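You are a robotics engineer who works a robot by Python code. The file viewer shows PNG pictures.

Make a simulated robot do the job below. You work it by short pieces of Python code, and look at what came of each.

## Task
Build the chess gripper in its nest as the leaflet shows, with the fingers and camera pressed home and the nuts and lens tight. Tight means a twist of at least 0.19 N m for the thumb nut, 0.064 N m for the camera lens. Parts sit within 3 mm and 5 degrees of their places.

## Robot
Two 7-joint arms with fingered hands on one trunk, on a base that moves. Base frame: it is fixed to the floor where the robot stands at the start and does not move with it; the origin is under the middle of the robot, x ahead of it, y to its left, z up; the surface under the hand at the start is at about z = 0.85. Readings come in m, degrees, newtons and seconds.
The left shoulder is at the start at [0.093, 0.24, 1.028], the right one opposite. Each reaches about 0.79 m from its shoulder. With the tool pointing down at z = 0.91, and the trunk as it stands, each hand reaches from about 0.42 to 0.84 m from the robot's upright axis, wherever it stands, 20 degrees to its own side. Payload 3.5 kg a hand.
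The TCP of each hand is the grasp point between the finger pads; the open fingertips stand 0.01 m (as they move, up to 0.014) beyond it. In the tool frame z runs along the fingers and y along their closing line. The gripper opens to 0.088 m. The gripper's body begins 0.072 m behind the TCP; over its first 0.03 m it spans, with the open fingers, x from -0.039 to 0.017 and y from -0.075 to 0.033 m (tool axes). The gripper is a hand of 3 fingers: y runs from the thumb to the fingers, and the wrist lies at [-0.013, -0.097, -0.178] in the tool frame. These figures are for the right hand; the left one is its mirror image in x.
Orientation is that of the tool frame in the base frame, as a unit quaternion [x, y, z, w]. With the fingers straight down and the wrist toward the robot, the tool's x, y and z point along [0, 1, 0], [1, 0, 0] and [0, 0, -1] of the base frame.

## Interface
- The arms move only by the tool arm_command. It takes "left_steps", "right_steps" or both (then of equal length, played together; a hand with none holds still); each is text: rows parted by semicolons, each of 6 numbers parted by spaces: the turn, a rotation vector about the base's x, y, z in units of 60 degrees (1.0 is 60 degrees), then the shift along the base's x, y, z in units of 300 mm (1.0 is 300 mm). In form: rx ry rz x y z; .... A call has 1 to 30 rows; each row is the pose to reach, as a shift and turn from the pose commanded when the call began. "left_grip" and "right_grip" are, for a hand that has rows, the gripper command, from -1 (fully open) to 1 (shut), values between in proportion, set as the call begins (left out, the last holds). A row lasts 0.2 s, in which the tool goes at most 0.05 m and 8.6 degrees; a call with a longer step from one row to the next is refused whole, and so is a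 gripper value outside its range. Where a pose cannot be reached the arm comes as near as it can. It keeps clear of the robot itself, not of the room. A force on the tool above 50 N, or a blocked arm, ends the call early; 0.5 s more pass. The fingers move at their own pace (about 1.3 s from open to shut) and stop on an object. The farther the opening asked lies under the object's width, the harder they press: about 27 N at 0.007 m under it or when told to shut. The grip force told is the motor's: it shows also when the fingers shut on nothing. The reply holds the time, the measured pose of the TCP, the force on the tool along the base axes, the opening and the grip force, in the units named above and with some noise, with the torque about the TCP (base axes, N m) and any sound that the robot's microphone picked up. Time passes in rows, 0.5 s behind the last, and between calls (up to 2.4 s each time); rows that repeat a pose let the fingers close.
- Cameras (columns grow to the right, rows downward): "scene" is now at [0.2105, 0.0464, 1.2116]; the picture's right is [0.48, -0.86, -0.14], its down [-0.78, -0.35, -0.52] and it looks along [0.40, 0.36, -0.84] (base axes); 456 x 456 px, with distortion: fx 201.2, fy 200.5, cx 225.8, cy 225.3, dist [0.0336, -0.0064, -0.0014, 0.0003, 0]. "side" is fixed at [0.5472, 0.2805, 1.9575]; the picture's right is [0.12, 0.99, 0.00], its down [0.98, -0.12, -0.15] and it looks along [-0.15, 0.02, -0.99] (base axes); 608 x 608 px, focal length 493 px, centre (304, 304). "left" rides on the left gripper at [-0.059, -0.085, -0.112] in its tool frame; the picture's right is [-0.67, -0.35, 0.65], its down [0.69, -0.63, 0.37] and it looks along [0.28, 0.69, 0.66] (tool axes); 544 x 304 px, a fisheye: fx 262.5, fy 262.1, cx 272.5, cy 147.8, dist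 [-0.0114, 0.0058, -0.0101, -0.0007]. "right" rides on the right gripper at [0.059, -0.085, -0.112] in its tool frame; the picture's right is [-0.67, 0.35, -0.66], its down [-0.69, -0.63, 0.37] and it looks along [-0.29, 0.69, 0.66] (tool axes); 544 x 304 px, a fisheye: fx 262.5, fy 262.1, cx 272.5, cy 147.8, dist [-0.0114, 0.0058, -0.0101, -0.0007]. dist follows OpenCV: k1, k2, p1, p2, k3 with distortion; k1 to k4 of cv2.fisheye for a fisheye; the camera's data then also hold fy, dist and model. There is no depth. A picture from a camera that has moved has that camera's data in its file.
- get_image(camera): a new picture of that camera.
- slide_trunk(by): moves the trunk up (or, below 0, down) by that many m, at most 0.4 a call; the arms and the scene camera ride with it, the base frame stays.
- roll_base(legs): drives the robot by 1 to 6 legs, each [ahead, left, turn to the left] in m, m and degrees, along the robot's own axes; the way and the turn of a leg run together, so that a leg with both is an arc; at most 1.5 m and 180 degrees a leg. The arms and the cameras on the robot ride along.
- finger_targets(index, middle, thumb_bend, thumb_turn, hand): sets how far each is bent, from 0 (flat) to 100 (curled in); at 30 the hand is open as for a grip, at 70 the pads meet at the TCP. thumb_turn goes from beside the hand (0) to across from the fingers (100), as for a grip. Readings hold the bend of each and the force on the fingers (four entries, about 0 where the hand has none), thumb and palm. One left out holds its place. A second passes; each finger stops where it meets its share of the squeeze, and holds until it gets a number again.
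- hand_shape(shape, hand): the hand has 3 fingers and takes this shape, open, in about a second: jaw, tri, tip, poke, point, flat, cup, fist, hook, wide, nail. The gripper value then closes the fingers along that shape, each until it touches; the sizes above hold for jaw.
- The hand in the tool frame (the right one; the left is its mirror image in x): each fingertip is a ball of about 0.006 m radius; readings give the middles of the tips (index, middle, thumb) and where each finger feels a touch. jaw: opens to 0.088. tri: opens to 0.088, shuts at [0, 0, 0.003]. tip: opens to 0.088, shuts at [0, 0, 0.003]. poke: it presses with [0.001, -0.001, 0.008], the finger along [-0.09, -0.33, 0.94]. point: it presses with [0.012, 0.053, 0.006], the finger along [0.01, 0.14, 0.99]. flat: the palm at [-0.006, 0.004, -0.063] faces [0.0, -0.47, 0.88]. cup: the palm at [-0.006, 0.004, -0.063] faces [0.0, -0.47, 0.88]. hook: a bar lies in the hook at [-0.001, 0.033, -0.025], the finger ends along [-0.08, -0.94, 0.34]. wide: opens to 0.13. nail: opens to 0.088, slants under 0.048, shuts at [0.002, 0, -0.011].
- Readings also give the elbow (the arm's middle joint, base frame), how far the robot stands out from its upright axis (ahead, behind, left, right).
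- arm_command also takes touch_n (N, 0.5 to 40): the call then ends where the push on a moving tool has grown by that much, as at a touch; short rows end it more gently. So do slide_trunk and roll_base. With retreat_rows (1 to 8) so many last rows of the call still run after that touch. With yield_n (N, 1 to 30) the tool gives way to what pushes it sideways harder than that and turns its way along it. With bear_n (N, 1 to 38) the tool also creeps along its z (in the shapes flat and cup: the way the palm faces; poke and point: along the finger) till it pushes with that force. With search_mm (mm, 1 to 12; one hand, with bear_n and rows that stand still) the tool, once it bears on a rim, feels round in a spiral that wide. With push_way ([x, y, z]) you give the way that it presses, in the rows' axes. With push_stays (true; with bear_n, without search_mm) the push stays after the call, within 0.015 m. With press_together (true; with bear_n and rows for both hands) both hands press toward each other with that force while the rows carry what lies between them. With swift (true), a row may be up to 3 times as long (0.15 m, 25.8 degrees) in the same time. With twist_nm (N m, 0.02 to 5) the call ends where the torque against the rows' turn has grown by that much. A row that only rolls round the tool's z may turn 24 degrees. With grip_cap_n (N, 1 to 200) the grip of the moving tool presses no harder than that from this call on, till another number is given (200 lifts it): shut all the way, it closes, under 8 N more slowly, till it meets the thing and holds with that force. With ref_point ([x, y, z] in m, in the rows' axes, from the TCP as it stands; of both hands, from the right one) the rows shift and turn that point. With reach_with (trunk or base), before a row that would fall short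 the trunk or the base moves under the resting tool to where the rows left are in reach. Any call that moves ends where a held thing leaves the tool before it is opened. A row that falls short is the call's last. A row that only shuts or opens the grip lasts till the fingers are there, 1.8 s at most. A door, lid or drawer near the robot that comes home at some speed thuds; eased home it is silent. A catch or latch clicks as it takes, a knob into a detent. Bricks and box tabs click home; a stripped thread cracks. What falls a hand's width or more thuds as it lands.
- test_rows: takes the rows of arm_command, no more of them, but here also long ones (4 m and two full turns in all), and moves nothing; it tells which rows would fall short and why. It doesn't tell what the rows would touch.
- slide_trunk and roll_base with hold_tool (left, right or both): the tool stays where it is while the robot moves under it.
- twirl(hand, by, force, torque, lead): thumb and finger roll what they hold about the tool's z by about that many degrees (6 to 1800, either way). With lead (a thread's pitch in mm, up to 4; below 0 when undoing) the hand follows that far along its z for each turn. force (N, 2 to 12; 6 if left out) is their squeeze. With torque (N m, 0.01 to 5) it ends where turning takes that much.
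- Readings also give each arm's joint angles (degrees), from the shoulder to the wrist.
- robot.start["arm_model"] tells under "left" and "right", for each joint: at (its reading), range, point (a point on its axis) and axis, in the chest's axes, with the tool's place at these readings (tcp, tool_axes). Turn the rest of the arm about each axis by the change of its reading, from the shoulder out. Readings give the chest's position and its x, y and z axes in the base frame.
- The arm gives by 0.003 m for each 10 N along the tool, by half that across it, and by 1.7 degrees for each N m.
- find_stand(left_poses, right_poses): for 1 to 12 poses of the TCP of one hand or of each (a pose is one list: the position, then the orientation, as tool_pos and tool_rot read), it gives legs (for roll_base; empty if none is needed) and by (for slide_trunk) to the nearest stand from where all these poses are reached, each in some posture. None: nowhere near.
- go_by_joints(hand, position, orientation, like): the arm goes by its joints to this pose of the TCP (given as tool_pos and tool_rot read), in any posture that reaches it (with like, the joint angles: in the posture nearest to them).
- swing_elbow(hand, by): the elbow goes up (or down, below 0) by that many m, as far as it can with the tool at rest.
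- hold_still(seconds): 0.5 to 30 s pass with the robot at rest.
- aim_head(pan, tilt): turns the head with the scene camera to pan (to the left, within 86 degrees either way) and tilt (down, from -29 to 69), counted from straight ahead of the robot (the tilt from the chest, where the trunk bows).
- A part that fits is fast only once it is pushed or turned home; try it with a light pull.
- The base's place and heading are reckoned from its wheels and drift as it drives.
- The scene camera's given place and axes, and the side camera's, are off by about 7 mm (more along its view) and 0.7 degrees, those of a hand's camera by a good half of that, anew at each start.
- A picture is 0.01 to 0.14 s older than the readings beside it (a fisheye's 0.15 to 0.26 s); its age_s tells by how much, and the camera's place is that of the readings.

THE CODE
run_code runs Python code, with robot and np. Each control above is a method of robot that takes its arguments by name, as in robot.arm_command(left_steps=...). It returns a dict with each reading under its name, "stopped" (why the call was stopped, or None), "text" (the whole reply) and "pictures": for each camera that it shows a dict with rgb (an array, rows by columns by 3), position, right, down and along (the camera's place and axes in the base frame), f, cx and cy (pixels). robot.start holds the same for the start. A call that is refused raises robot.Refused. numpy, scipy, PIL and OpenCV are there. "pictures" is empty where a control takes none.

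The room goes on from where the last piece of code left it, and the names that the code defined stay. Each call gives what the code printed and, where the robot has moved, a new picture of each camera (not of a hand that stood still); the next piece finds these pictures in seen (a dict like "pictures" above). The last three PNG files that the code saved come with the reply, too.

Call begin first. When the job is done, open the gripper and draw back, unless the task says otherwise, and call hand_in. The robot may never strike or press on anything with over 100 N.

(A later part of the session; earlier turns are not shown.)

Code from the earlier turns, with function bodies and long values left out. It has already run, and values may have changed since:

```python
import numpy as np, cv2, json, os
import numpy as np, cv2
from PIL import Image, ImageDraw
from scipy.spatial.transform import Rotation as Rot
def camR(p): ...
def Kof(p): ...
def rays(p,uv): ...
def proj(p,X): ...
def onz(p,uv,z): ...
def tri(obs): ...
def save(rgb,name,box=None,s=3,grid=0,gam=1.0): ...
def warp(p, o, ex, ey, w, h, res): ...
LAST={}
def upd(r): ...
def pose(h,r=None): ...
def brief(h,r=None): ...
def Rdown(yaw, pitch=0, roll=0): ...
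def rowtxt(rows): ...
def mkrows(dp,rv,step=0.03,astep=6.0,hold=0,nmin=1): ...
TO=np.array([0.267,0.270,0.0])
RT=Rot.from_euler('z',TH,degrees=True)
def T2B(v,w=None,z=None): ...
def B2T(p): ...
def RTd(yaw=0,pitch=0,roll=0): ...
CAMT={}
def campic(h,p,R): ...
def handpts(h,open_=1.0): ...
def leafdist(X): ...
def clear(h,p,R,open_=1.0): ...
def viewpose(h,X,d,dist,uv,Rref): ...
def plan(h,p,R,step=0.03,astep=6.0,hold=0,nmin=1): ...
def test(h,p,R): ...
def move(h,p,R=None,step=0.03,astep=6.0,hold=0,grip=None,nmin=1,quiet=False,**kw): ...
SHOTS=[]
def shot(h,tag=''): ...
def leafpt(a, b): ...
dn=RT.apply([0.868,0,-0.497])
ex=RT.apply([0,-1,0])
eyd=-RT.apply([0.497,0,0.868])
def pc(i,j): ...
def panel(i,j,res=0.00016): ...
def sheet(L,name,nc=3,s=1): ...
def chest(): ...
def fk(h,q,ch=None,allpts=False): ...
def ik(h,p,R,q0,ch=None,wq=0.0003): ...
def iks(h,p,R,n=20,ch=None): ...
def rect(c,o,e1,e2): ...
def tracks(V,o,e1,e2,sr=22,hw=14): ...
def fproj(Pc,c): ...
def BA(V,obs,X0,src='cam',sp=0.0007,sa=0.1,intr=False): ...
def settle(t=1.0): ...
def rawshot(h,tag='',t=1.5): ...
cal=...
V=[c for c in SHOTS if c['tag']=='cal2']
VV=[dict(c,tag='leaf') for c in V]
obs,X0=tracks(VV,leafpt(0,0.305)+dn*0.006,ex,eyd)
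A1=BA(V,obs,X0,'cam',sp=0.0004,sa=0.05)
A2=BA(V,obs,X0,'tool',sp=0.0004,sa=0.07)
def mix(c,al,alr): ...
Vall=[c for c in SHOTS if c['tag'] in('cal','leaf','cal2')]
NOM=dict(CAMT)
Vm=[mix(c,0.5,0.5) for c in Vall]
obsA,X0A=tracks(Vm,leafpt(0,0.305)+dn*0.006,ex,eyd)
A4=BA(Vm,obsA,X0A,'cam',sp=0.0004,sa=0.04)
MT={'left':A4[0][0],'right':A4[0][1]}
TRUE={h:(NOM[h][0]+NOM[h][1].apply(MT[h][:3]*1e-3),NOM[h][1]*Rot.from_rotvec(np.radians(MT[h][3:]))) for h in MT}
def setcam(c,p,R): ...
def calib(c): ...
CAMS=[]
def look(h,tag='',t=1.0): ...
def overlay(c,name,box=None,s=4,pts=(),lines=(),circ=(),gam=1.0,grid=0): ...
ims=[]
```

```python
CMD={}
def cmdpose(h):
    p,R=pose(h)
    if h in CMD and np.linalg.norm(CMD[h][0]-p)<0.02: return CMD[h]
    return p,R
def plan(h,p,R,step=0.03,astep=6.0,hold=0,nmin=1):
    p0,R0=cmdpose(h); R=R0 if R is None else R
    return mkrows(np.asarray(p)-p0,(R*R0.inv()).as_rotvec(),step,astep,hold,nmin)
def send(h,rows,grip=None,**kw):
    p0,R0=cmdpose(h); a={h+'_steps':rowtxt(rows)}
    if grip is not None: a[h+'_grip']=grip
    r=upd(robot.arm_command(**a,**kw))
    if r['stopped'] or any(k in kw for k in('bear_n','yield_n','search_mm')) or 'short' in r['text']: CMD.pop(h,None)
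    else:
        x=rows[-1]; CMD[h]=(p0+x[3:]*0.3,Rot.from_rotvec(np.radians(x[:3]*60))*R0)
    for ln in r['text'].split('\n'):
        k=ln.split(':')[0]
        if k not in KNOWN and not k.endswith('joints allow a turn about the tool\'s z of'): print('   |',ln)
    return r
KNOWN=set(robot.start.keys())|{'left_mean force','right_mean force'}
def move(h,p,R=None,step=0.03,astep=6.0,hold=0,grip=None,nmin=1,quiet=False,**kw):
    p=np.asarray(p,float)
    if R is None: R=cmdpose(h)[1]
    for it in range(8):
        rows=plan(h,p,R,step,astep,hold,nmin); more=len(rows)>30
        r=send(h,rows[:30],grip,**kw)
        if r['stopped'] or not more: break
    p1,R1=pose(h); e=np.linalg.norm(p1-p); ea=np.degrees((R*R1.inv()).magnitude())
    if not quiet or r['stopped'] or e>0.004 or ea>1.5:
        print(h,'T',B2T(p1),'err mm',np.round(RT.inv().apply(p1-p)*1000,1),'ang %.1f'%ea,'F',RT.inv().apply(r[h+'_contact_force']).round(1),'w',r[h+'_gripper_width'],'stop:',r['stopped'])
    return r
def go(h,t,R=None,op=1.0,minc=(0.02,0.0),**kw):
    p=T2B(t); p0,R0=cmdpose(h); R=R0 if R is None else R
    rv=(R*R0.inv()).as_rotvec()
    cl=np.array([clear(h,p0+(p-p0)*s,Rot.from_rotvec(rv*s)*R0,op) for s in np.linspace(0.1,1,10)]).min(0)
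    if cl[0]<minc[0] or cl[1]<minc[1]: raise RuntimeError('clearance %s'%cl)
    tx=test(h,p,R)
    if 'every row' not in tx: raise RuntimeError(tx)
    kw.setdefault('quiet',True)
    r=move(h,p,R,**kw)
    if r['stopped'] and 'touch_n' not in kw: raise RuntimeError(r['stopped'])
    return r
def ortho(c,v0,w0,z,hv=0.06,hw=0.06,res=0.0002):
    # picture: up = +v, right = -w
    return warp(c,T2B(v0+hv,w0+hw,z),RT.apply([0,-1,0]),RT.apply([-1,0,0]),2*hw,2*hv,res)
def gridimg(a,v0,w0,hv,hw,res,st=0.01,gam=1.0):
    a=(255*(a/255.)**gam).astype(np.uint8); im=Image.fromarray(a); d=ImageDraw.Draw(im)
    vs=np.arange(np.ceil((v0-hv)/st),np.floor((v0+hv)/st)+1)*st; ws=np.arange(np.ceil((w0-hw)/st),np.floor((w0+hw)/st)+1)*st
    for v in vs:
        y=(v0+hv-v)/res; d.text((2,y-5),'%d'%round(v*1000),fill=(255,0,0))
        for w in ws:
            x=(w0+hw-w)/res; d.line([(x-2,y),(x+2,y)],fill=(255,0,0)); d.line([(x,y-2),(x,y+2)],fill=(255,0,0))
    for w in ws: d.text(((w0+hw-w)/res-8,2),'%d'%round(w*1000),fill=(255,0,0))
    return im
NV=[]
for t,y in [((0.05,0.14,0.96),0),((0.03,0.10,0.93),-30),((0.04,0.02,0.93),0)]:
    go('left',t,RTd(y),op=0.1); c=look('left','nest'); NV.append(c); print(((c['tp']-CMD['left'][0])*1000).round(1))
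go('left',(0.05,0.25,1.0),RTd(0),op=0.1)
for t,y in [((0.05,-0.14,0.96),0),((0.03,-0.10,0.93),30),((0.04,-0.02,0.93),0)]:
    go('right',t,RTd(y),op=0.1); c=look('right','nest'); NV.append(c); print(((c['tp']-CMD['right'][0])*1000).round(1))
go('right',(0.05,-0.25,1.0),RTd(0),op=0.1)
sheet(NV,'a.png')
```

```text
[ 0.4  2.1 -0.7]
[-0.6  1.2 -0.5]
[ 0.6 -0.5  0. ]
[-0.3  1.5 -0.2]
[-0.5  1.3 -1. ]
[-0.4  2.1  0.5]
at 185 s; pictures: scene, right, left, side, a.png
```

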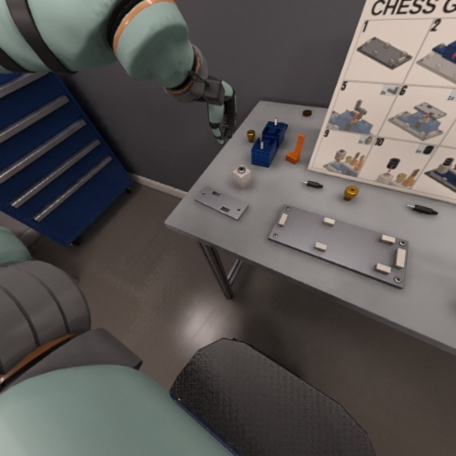

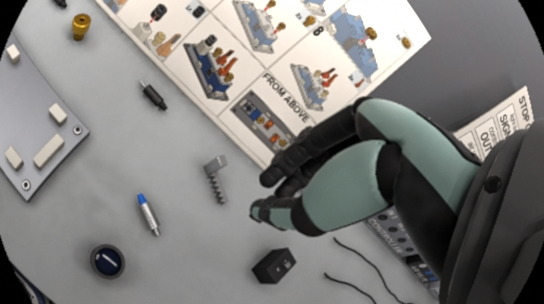

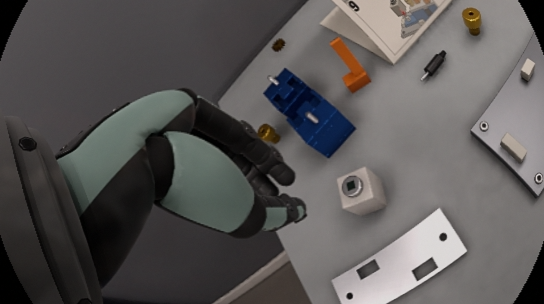

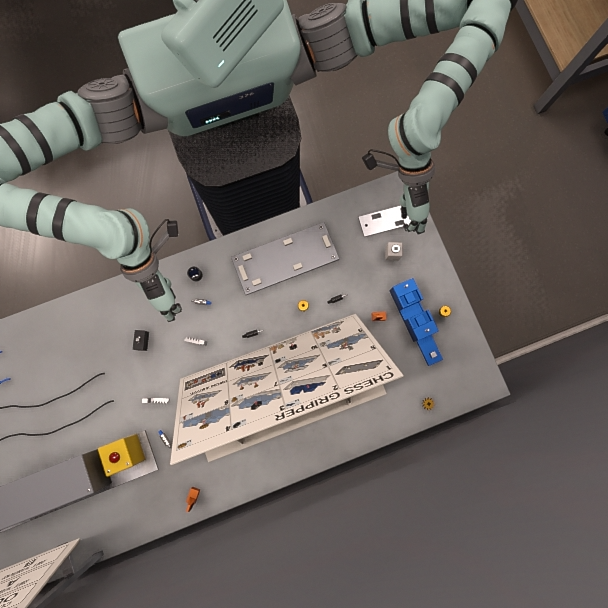

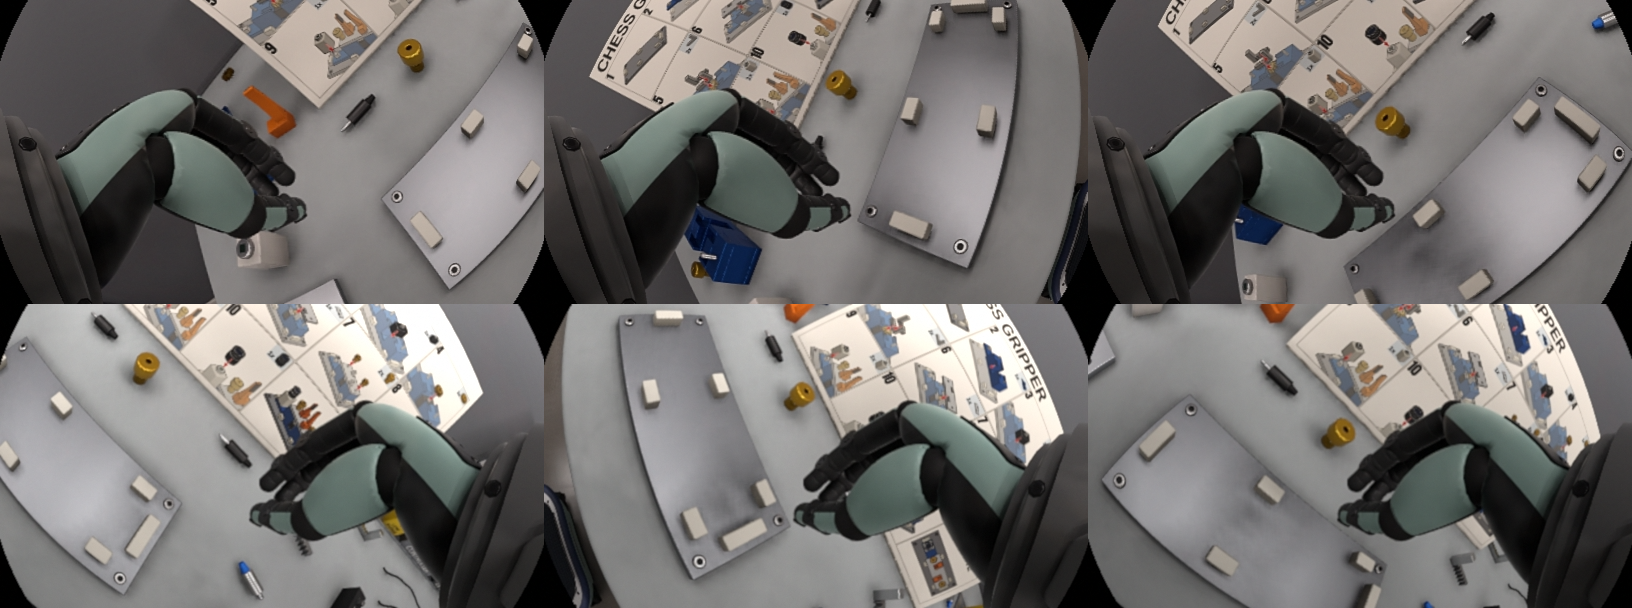

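```python
def darkspot(c,X,rs=0.003,r0=0.0016,r1=0.0033):
    # finds a dark disc in a bright ring, on the plane z of X (base frame); returns pixel, score
    res=0.0001; hw=rs+0.0042
    o=np.asarray(X)+[hw,hw,0]; e1=np.array([0,-1.,0]); e2=np.array([-1.,0,0])
    g=cv2.cvtColor(warp(c,o,e1,e2,2*hw,2*hw,res),cv2.COLOR_RGB2GRAY).astype(np.float32)
    k=34; yy,xx=np.mgrid[-k:k+1,-k:k+1]; rr=np.hypot(xx,yy)*res
    T=cv2.GaussianBlur(((rr>r0)&(rr<r1)).astype(np.float32)+0.5*(rr>=r1),(0,0),4).astype(np.float32)
    S=cv2.matchTemplate(g,T,cv2.TM_CCOEFF_NORMED); _,mx,_,(u,v)=cv2.minMaxLoc(S)
    Y=o+e1*(u+k)*res+e2*(v+k)*res
    return proj(c,Y)[0],mx
ini={'FL':[(0,(397,196)),(1,(327,211)),(5,(103,105))],'NL':[(0,(454,270)),(1,(416,246)),(5,(31,176))],'FR':[(2,(453,90)),(3,(168,199)),(4,(234,216))],'NR':[(2,(531,153)),(3,(120,274)),(4,(155,257))]}
SCR={}
for k,L in ini.items():
    X,e=tri([(NV[i],np.array(uv,float)) for i,uv in L]); ob=[]
    for c in NV:
        uv=proj(c,X)[0]
        if 6<uv[0]<538 and 5<uv[1]<299:
            u,s=darkspot(c,X)
            if s>0.6: ob.append((c,u))
    X,e=tri(ob); SCR[k]=X; print(k,B2T(X),e)
cen=np.mean(list(SCR.values()),0); dd=SCR['FL']+SCR['NL']-SCR['FR']-SCR['NR']; print(B2T(cen),np.degrees(np.arctan2(-dd[0],dd[1])))
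ims=[np.asarray(gridimg(ortho(NV[i],0,0,0.868,0.06,0.125,0.0002),0,0,0.06,0.125,0.0002)) for i in(1,4)]
Image.fromarray(np.vstack(ims)).save('a.png')
```

```text
Traceback (most recent call last):
  File "code23", line 21, in <module>
    X,e=tri(ob); SCR[k]=X; print(k,B2T(X),e)
        ~~~^^^^
numpy.linalg.LinAlgError: Singular matrix
at 185 s; pictures: none, as the robot has not moved
```

```python
row=[]
for k,L in ini.items():
    X,e=tri([(NV[i],np.array(uv,float)) for i,uv in L]); print(k,B2T(X),e); t=B2T(X); col=[]
    for i,uv in L:
        print(darkspot(NV[i],X)); col.append(ortho(NV[i],t[0],t[1],t[2],0.008,0.008,0.0001))
    row.append(np.vstack(col))
Image.fromarray(np.hstack(row)).save('a.png')
```

```text
FL [0.0429 0.1033 0.8583] [array([-0.6,  0.4]), array([-0.2, -0.6]), array([-0.2,  0.6])]
(array([396.2575, 195.7482]), 0.5720985531806946)
(array([325.5504, 209.6975]), 0.37108102440834045)
(array([103.2568, 103.7933]), 0.4226977825164795)
NL [-0.0343  0.1014  0.8596] [array([-0.2, -0.1]), array([ 0.2, -0.2]), array([-0.1, -0. ])]
(array([453.9694, 269.133 ]), 0.5943305492401123)
(array([415.7026, 246.0602]), 0.5766141414642334)
(array([ 30.9122, 175.42  ]), 0.6002026796340942)
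FR [ 0.0456 -0.1067  0.8626] [array([0.1, 1.1]), array([0.2, 0.5]), array([ 1. , -0.3])]
(array([452.5207,  95.2806]), 0.521310031414032)
(array([168.9387, 199.059 ]), 0.6481241583824158)
(array([235.5733, 215.4822]), 0.5047368407249451)
NR [-0.0295 -0.1089  0.8644] [array([0.1, 0.6]), array([-0.4, -0.1]), array([0.9, 0.4])]
(array([530.5927, 152.3145]), 0.5962047576904297)
(array([119.7393, 273.9842]), 0.7749612331390381)
(array([155.251 , 257.2209]), 0.7714100480079651)
at 185 s; pictures: a.png
```

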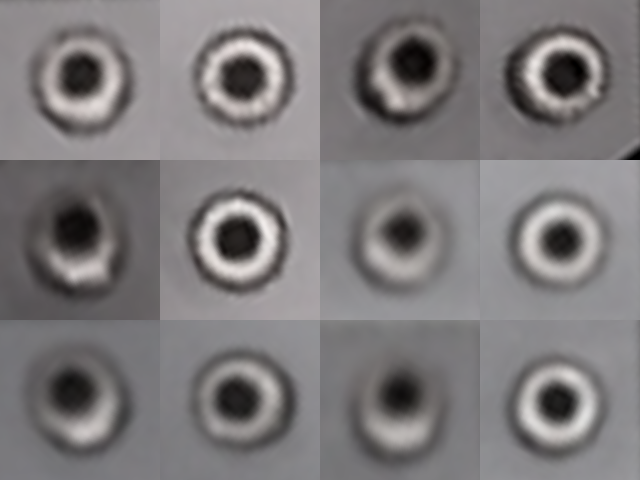

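```python
def darkspot(c,X,rs=0.003,r0=0.002):
    res=0.0001; hw=rs+0.005
    o=np.asarray(X)+[hw,hw,0]; e1=np.array([0,-1.,0]); e2=np.array([-1.,0,0])
    g=cv2.cvtColor(warp(c,o,e1,e2,2*hw,2*hw,res),cv2.COLOR_RGB2GRAY).astype(np.float32)
    n=g.shape[0]; yy,xx=np.mgrid[:n,:n]
    b=cv2.GaussianBlur(g,(0,0),9)-cv2.GaussianBlur(g,(0,0),20); b[np.hypot(xx-n/2,yy-n/2)*res>rs]=1e3
    v,u=np.unravel_index(b.argmin(),b.shape)
    for it in range(4):
        rr=np.hypot(xx-u,yy-v)*res; lo=g[rr<0.0008].mean(); hi=np.percentile(g[(rr>r0*1.25)&(rr<r0*1.6)],25)
        W=np.clip((lo+0.6*(hi-lo)-g)/(0.3*(hi-lo)+1e-6),0,1)*(rr<r0*1.45)
        if W.sum()<10: return proj(c,X)[0],0
        u,v=(W*xx).sum()/W.sum(),(W*yy).sum()/W.sum()
    return proj(c,o+e1*u*res+e2*v*res)[0],(hi-lo)/(hi+1)
for k,L in ini.items():
    X,e=tri([(NV[i],np.array(uv,float)) for i,uv in L]); 
    for it in range(2):
        ob=[];ii=[]
        for i,c in enumerate(NV):
            uv=proj(c,X)[0]
            if 6<uv[0]<538 and 5<uv[1]<299:
                u,s=darkspot(c,X)
                if s>0.4: ob.append((c,u)); ii.append(i)
        X,e=tri(ob)
    SCR[k]=X; print(k,B2T(X),ii,np.array(e).tolist())
cen=np.mean(list(SCR.values()),0); dd=SCR['FL']+SCR['NL']-SCR['FR']-SCR['NR']; print(B2T(cen),np.degrees(np.arctan2(-dd[0],dd[1])))
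ims=[np.asarray(gridimg(ortho(NV[i],0,0,0.868,0.06,0.125,0.0002),0,0,0.06,0.125,0.0002)) for i in(1,4)]
Image.fromarray(np.vstack(ims)).save('a.png')
```

```text
FL [0.0419 0.1032 0.8619] [0, 1, 2, 3, 4, 5] [[-0.0, 0.4], [0.2, -0.5], [0.3, 0.7], [0.6, -0.4], [0.3, 0.0], [-0.4, -0.1]]
NL [-0.0342  0.1013  0.8613] [0, 1, 4, 5] [[-0.1, 0.5], [-0.0, -0.5], [-0.0, 0.1], [-0.0, -0.2]]
FR [ 0.0472 -0.1074  0.8622] [0, 1, 2, 3, 4, 5] [[0.2, -0.3], [0.1, -0.3], [-0.2, 1.2], [0.5, -0.3], [0.8, 0.3], [-0.8, -0.0]]
NR [-0.0295 -0.1088  0.8652] [2, 3, 4] [[0.3, 0.9], [0.0, -0.2], [0.8, 0.1]]
[ 0.0063 -0.0029  0.8627] 14.167665004916644
at 185 s; pictures: a.png
```

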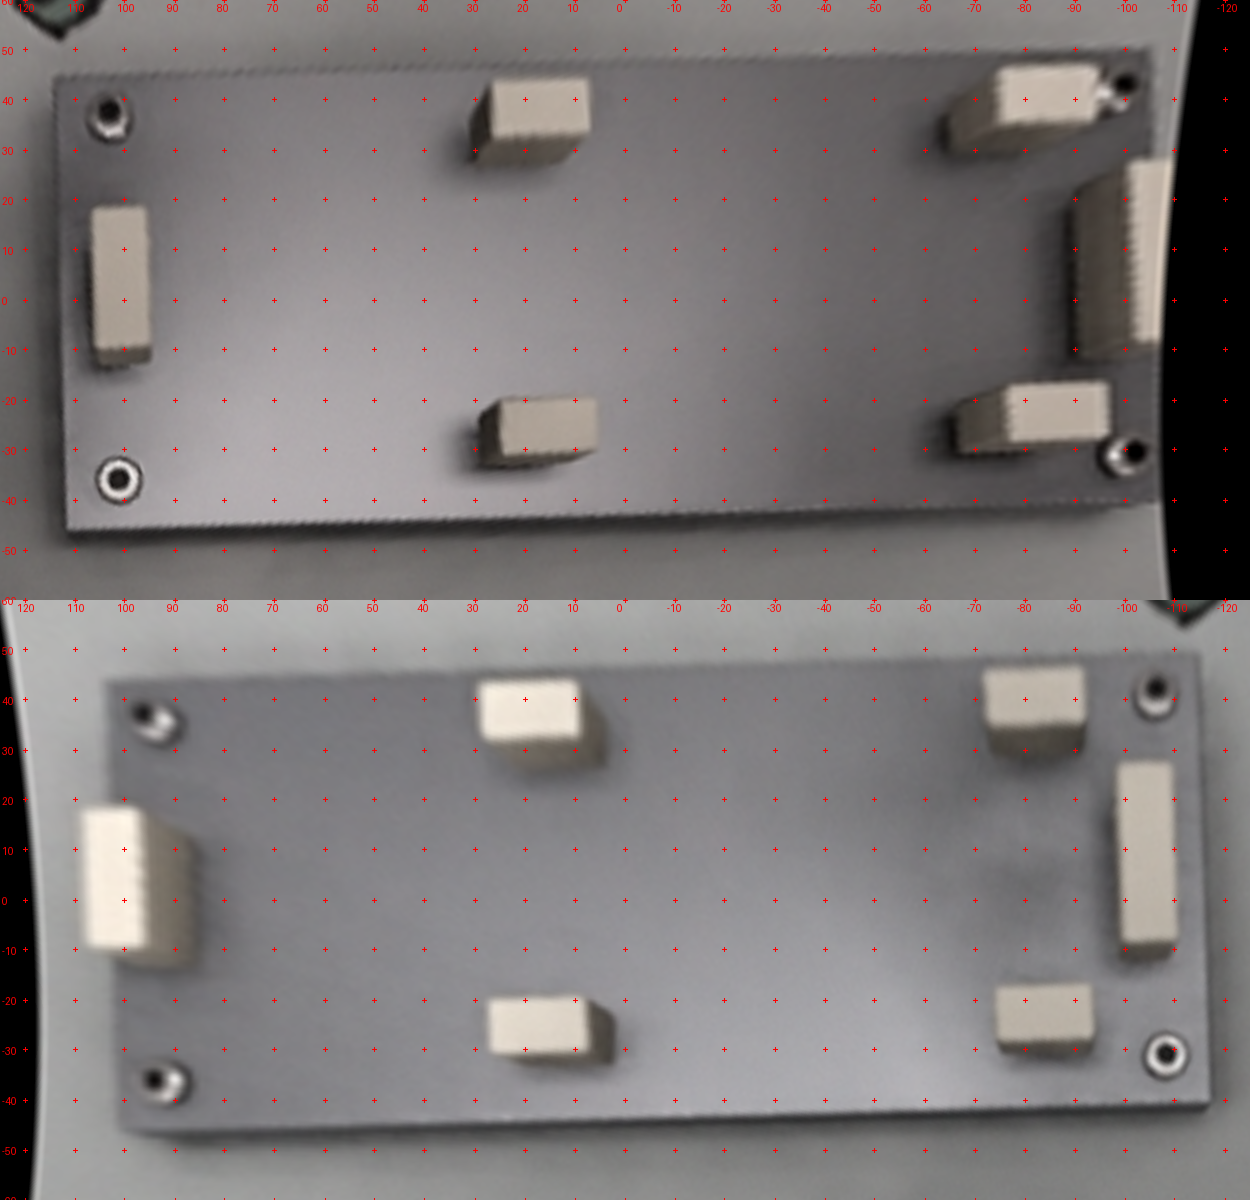

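```python
TO_old,RT_old=TO.copy(),RT
TH=14.17; RT=Rot.from_euler('z',TH,degrees=True); TO=np.array([cen[0],cen[1],0])
LEAF_o=B2T(TO_old+RT_old.apply([0.180,0,0.855])); LEAF_R=RT.inv()*RT_old
def leafdist(X):
    t=LEAF_R.inv().apply(B2T(X)-LEAF_o); e=np.array([0.152,0,0.262]); L=np.linalg.norm(e); e=e/L
    a=np.clip(t@e,0,L); q=a[:,None]*e; q[:,1]=np.clip(t[:,1],-0.315,0.112)
    return np.linalg.norm(t-q,axis=1)
SCRT={'FL':(0.0382,0.1052,0.8621),'NL':(-0.0382,0.1052,0.8621),'FR':(0.0382,-0.1052,0.8621),'NR':(-0.0382,-0.1052,0.8621)}
for k in SCR: print(k,B2T(SCR[k]))
HV=[]
for t,y,pi in [((0.12,0.33,0.96),0,0),((0.22,0.34,0.96),0,0),((0.30,0.33,0.97),-20,0),((0.24,0.25,0.975),-50,0),((0.30,0.24,0.97),-10,0)]:
    try: go('left',t,RTd(y,pi),op=0.1)
    except RuntimeError as e: print(t,e); continue
    c=look('left','house'); HV.append(c); print(((c['tp']-CMD['left'][0])*1000).round(1),LAST['left_joint angles'])
sheet(HV,'a.png',2,1.4)
```

```text
FL [0.0381 0.1052 0.8619]
NL [-0.0381  0.1051  0.8613]
FR [ 0.0384 -0.1054  0.8622]
NR [-0.0384 -0.105   0.8652]
[-0.1 -0.7 -1.5] [132.7, 94.5, -116.6, 112.0, -114.9, 60.0, -146.3]
[-0.1  0.6 -1. ] [124.6, 78.4, -113.7, 84.6, -99.2, 53.2, -159.4]
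(0.3, 0.33, 0.97) left hand would fall short: row 1, 2 (row 1: joint 7 at its end (1 is at the shoulder); short by 0.019 m and 5.0 degrees; another posture of the arm reaches the last pose; with reach_with the robot looks for a place from which the rows are in reach)
left fingertips at the last pose, as now bent (base frame): [[0.494, 0.656, 0.965], [0.495, 0.67, 0.966], [0.473, 0.663, 0.966]]
(0.24, 0.25, 0.975) left hand would fall short: row 2, 3, 4, 5 (row 2: joint 7 at its end (1 is at the shoulder); short by 0.019 m and 11.0 degrees; another posture of the arm reaches the last pose; with reach_with the robot looks for a place from which the rows are in reach)
left fingertips at the last pose, as now bent (base frame): [[0.451, 0.56, 0.97], [0.459, 0.572, 0.971], [0.437, 0.577, 0.971]]
(0.3, 0.24, 0.97) left hand would fall short: row 3 (row 3: joint 7 at its end (1 is at the shoulder); short by 0.023 m and 2.0 degrees; another posture of the arm reaches the last pose; with reach_with the robot looks for a place from which the rows are in reach)
left fingertips at the last pose, as now bent (base frame): [[0.516, 0.571, 0.965], [0.515, 0.585, 0.966], [0.495, 0.574, 0.966]]
at 190 s; pictures: scene, left, side, a.png
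```

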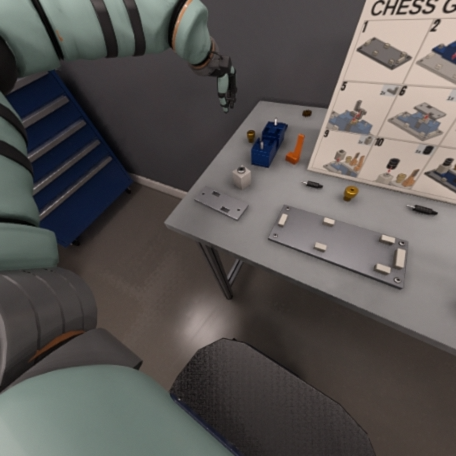

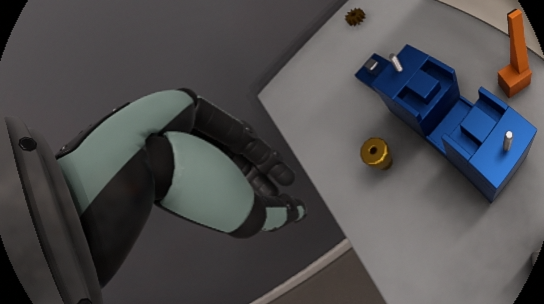

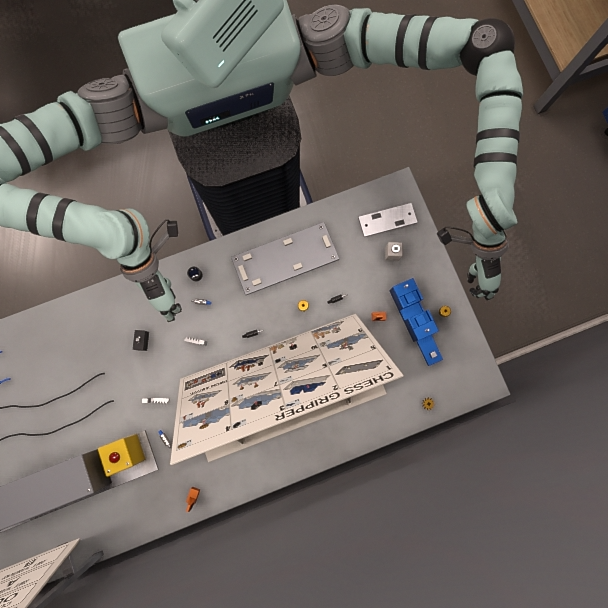

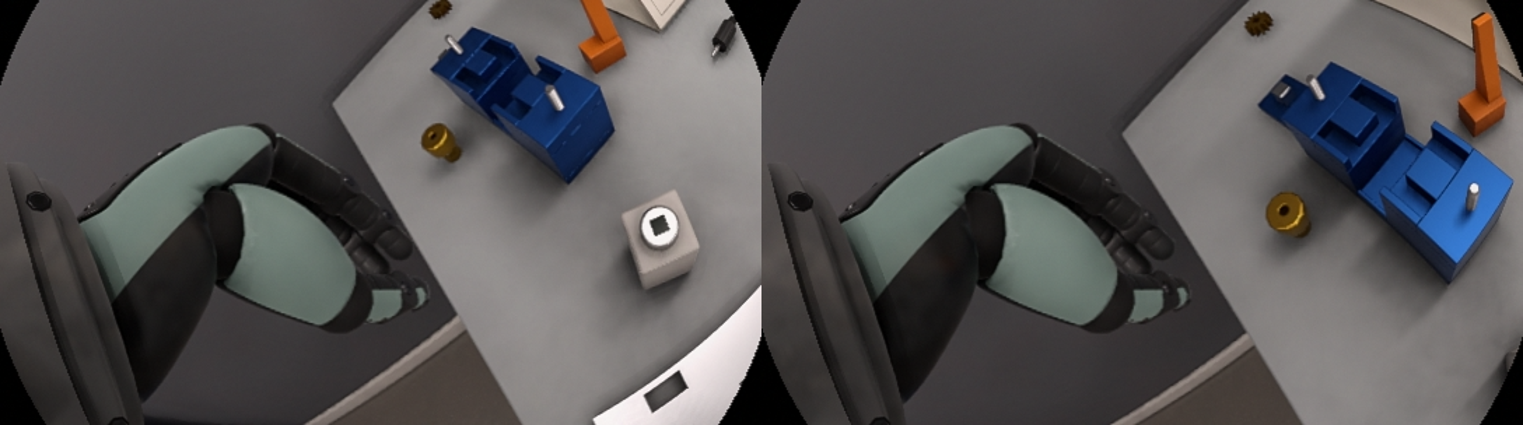

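```python
for t,y,pi in [((0.31,0.31,0.96),0,0),((0.30,0.23,0.98),5,0),((0.20,0.24,0.98),0,0)]:
    try: go('left',t,RTd(y,pi),op=0.1)
    except RuntimeError as e: print(t,e); continue
    c=look('left','house'); HV.append(c); print(((c['tp']-CMD['left'][0])*1000).round(1),LAST['left_joint angles'])
save(HV[1]['rgb'],'a.png',(340,0,544,220),6,20,0.7)
save(HV[-2]['rgb'],'b.png',(300,60,544,304),5,20,0.7)
sheet(HV[2:],'c.png',2,1.3)
```

```text
(0.31, 0.31, 0.96) left hand would fall short: row 2 (row 2: joint 7 at its end (1 is at the shoulder); short by 0.017 m and 0.0 degrees; another posture of the arm reaches the last pose; with reach_with the robot looks for a place from which the rows are in reach)
left fingertips at the last pose, as now bent (base frame): [[0.51, 0.643, 0.955], [0.506, 0.657, 0.956], [0.488, 0.643, 0.956]]
[ 2.4 -0.1 -0.3] [122.6, 52.5, -110.1, 58.8, -96.9, 60.5, -156.6]
[ 0.1  0.9 -1.9] [133.1, 71.4, -116.4, 94.2, -106.6, 57.9, -141.4]
at 195 s; pictures: scene, left, side, a.png, b.png, c.png
```

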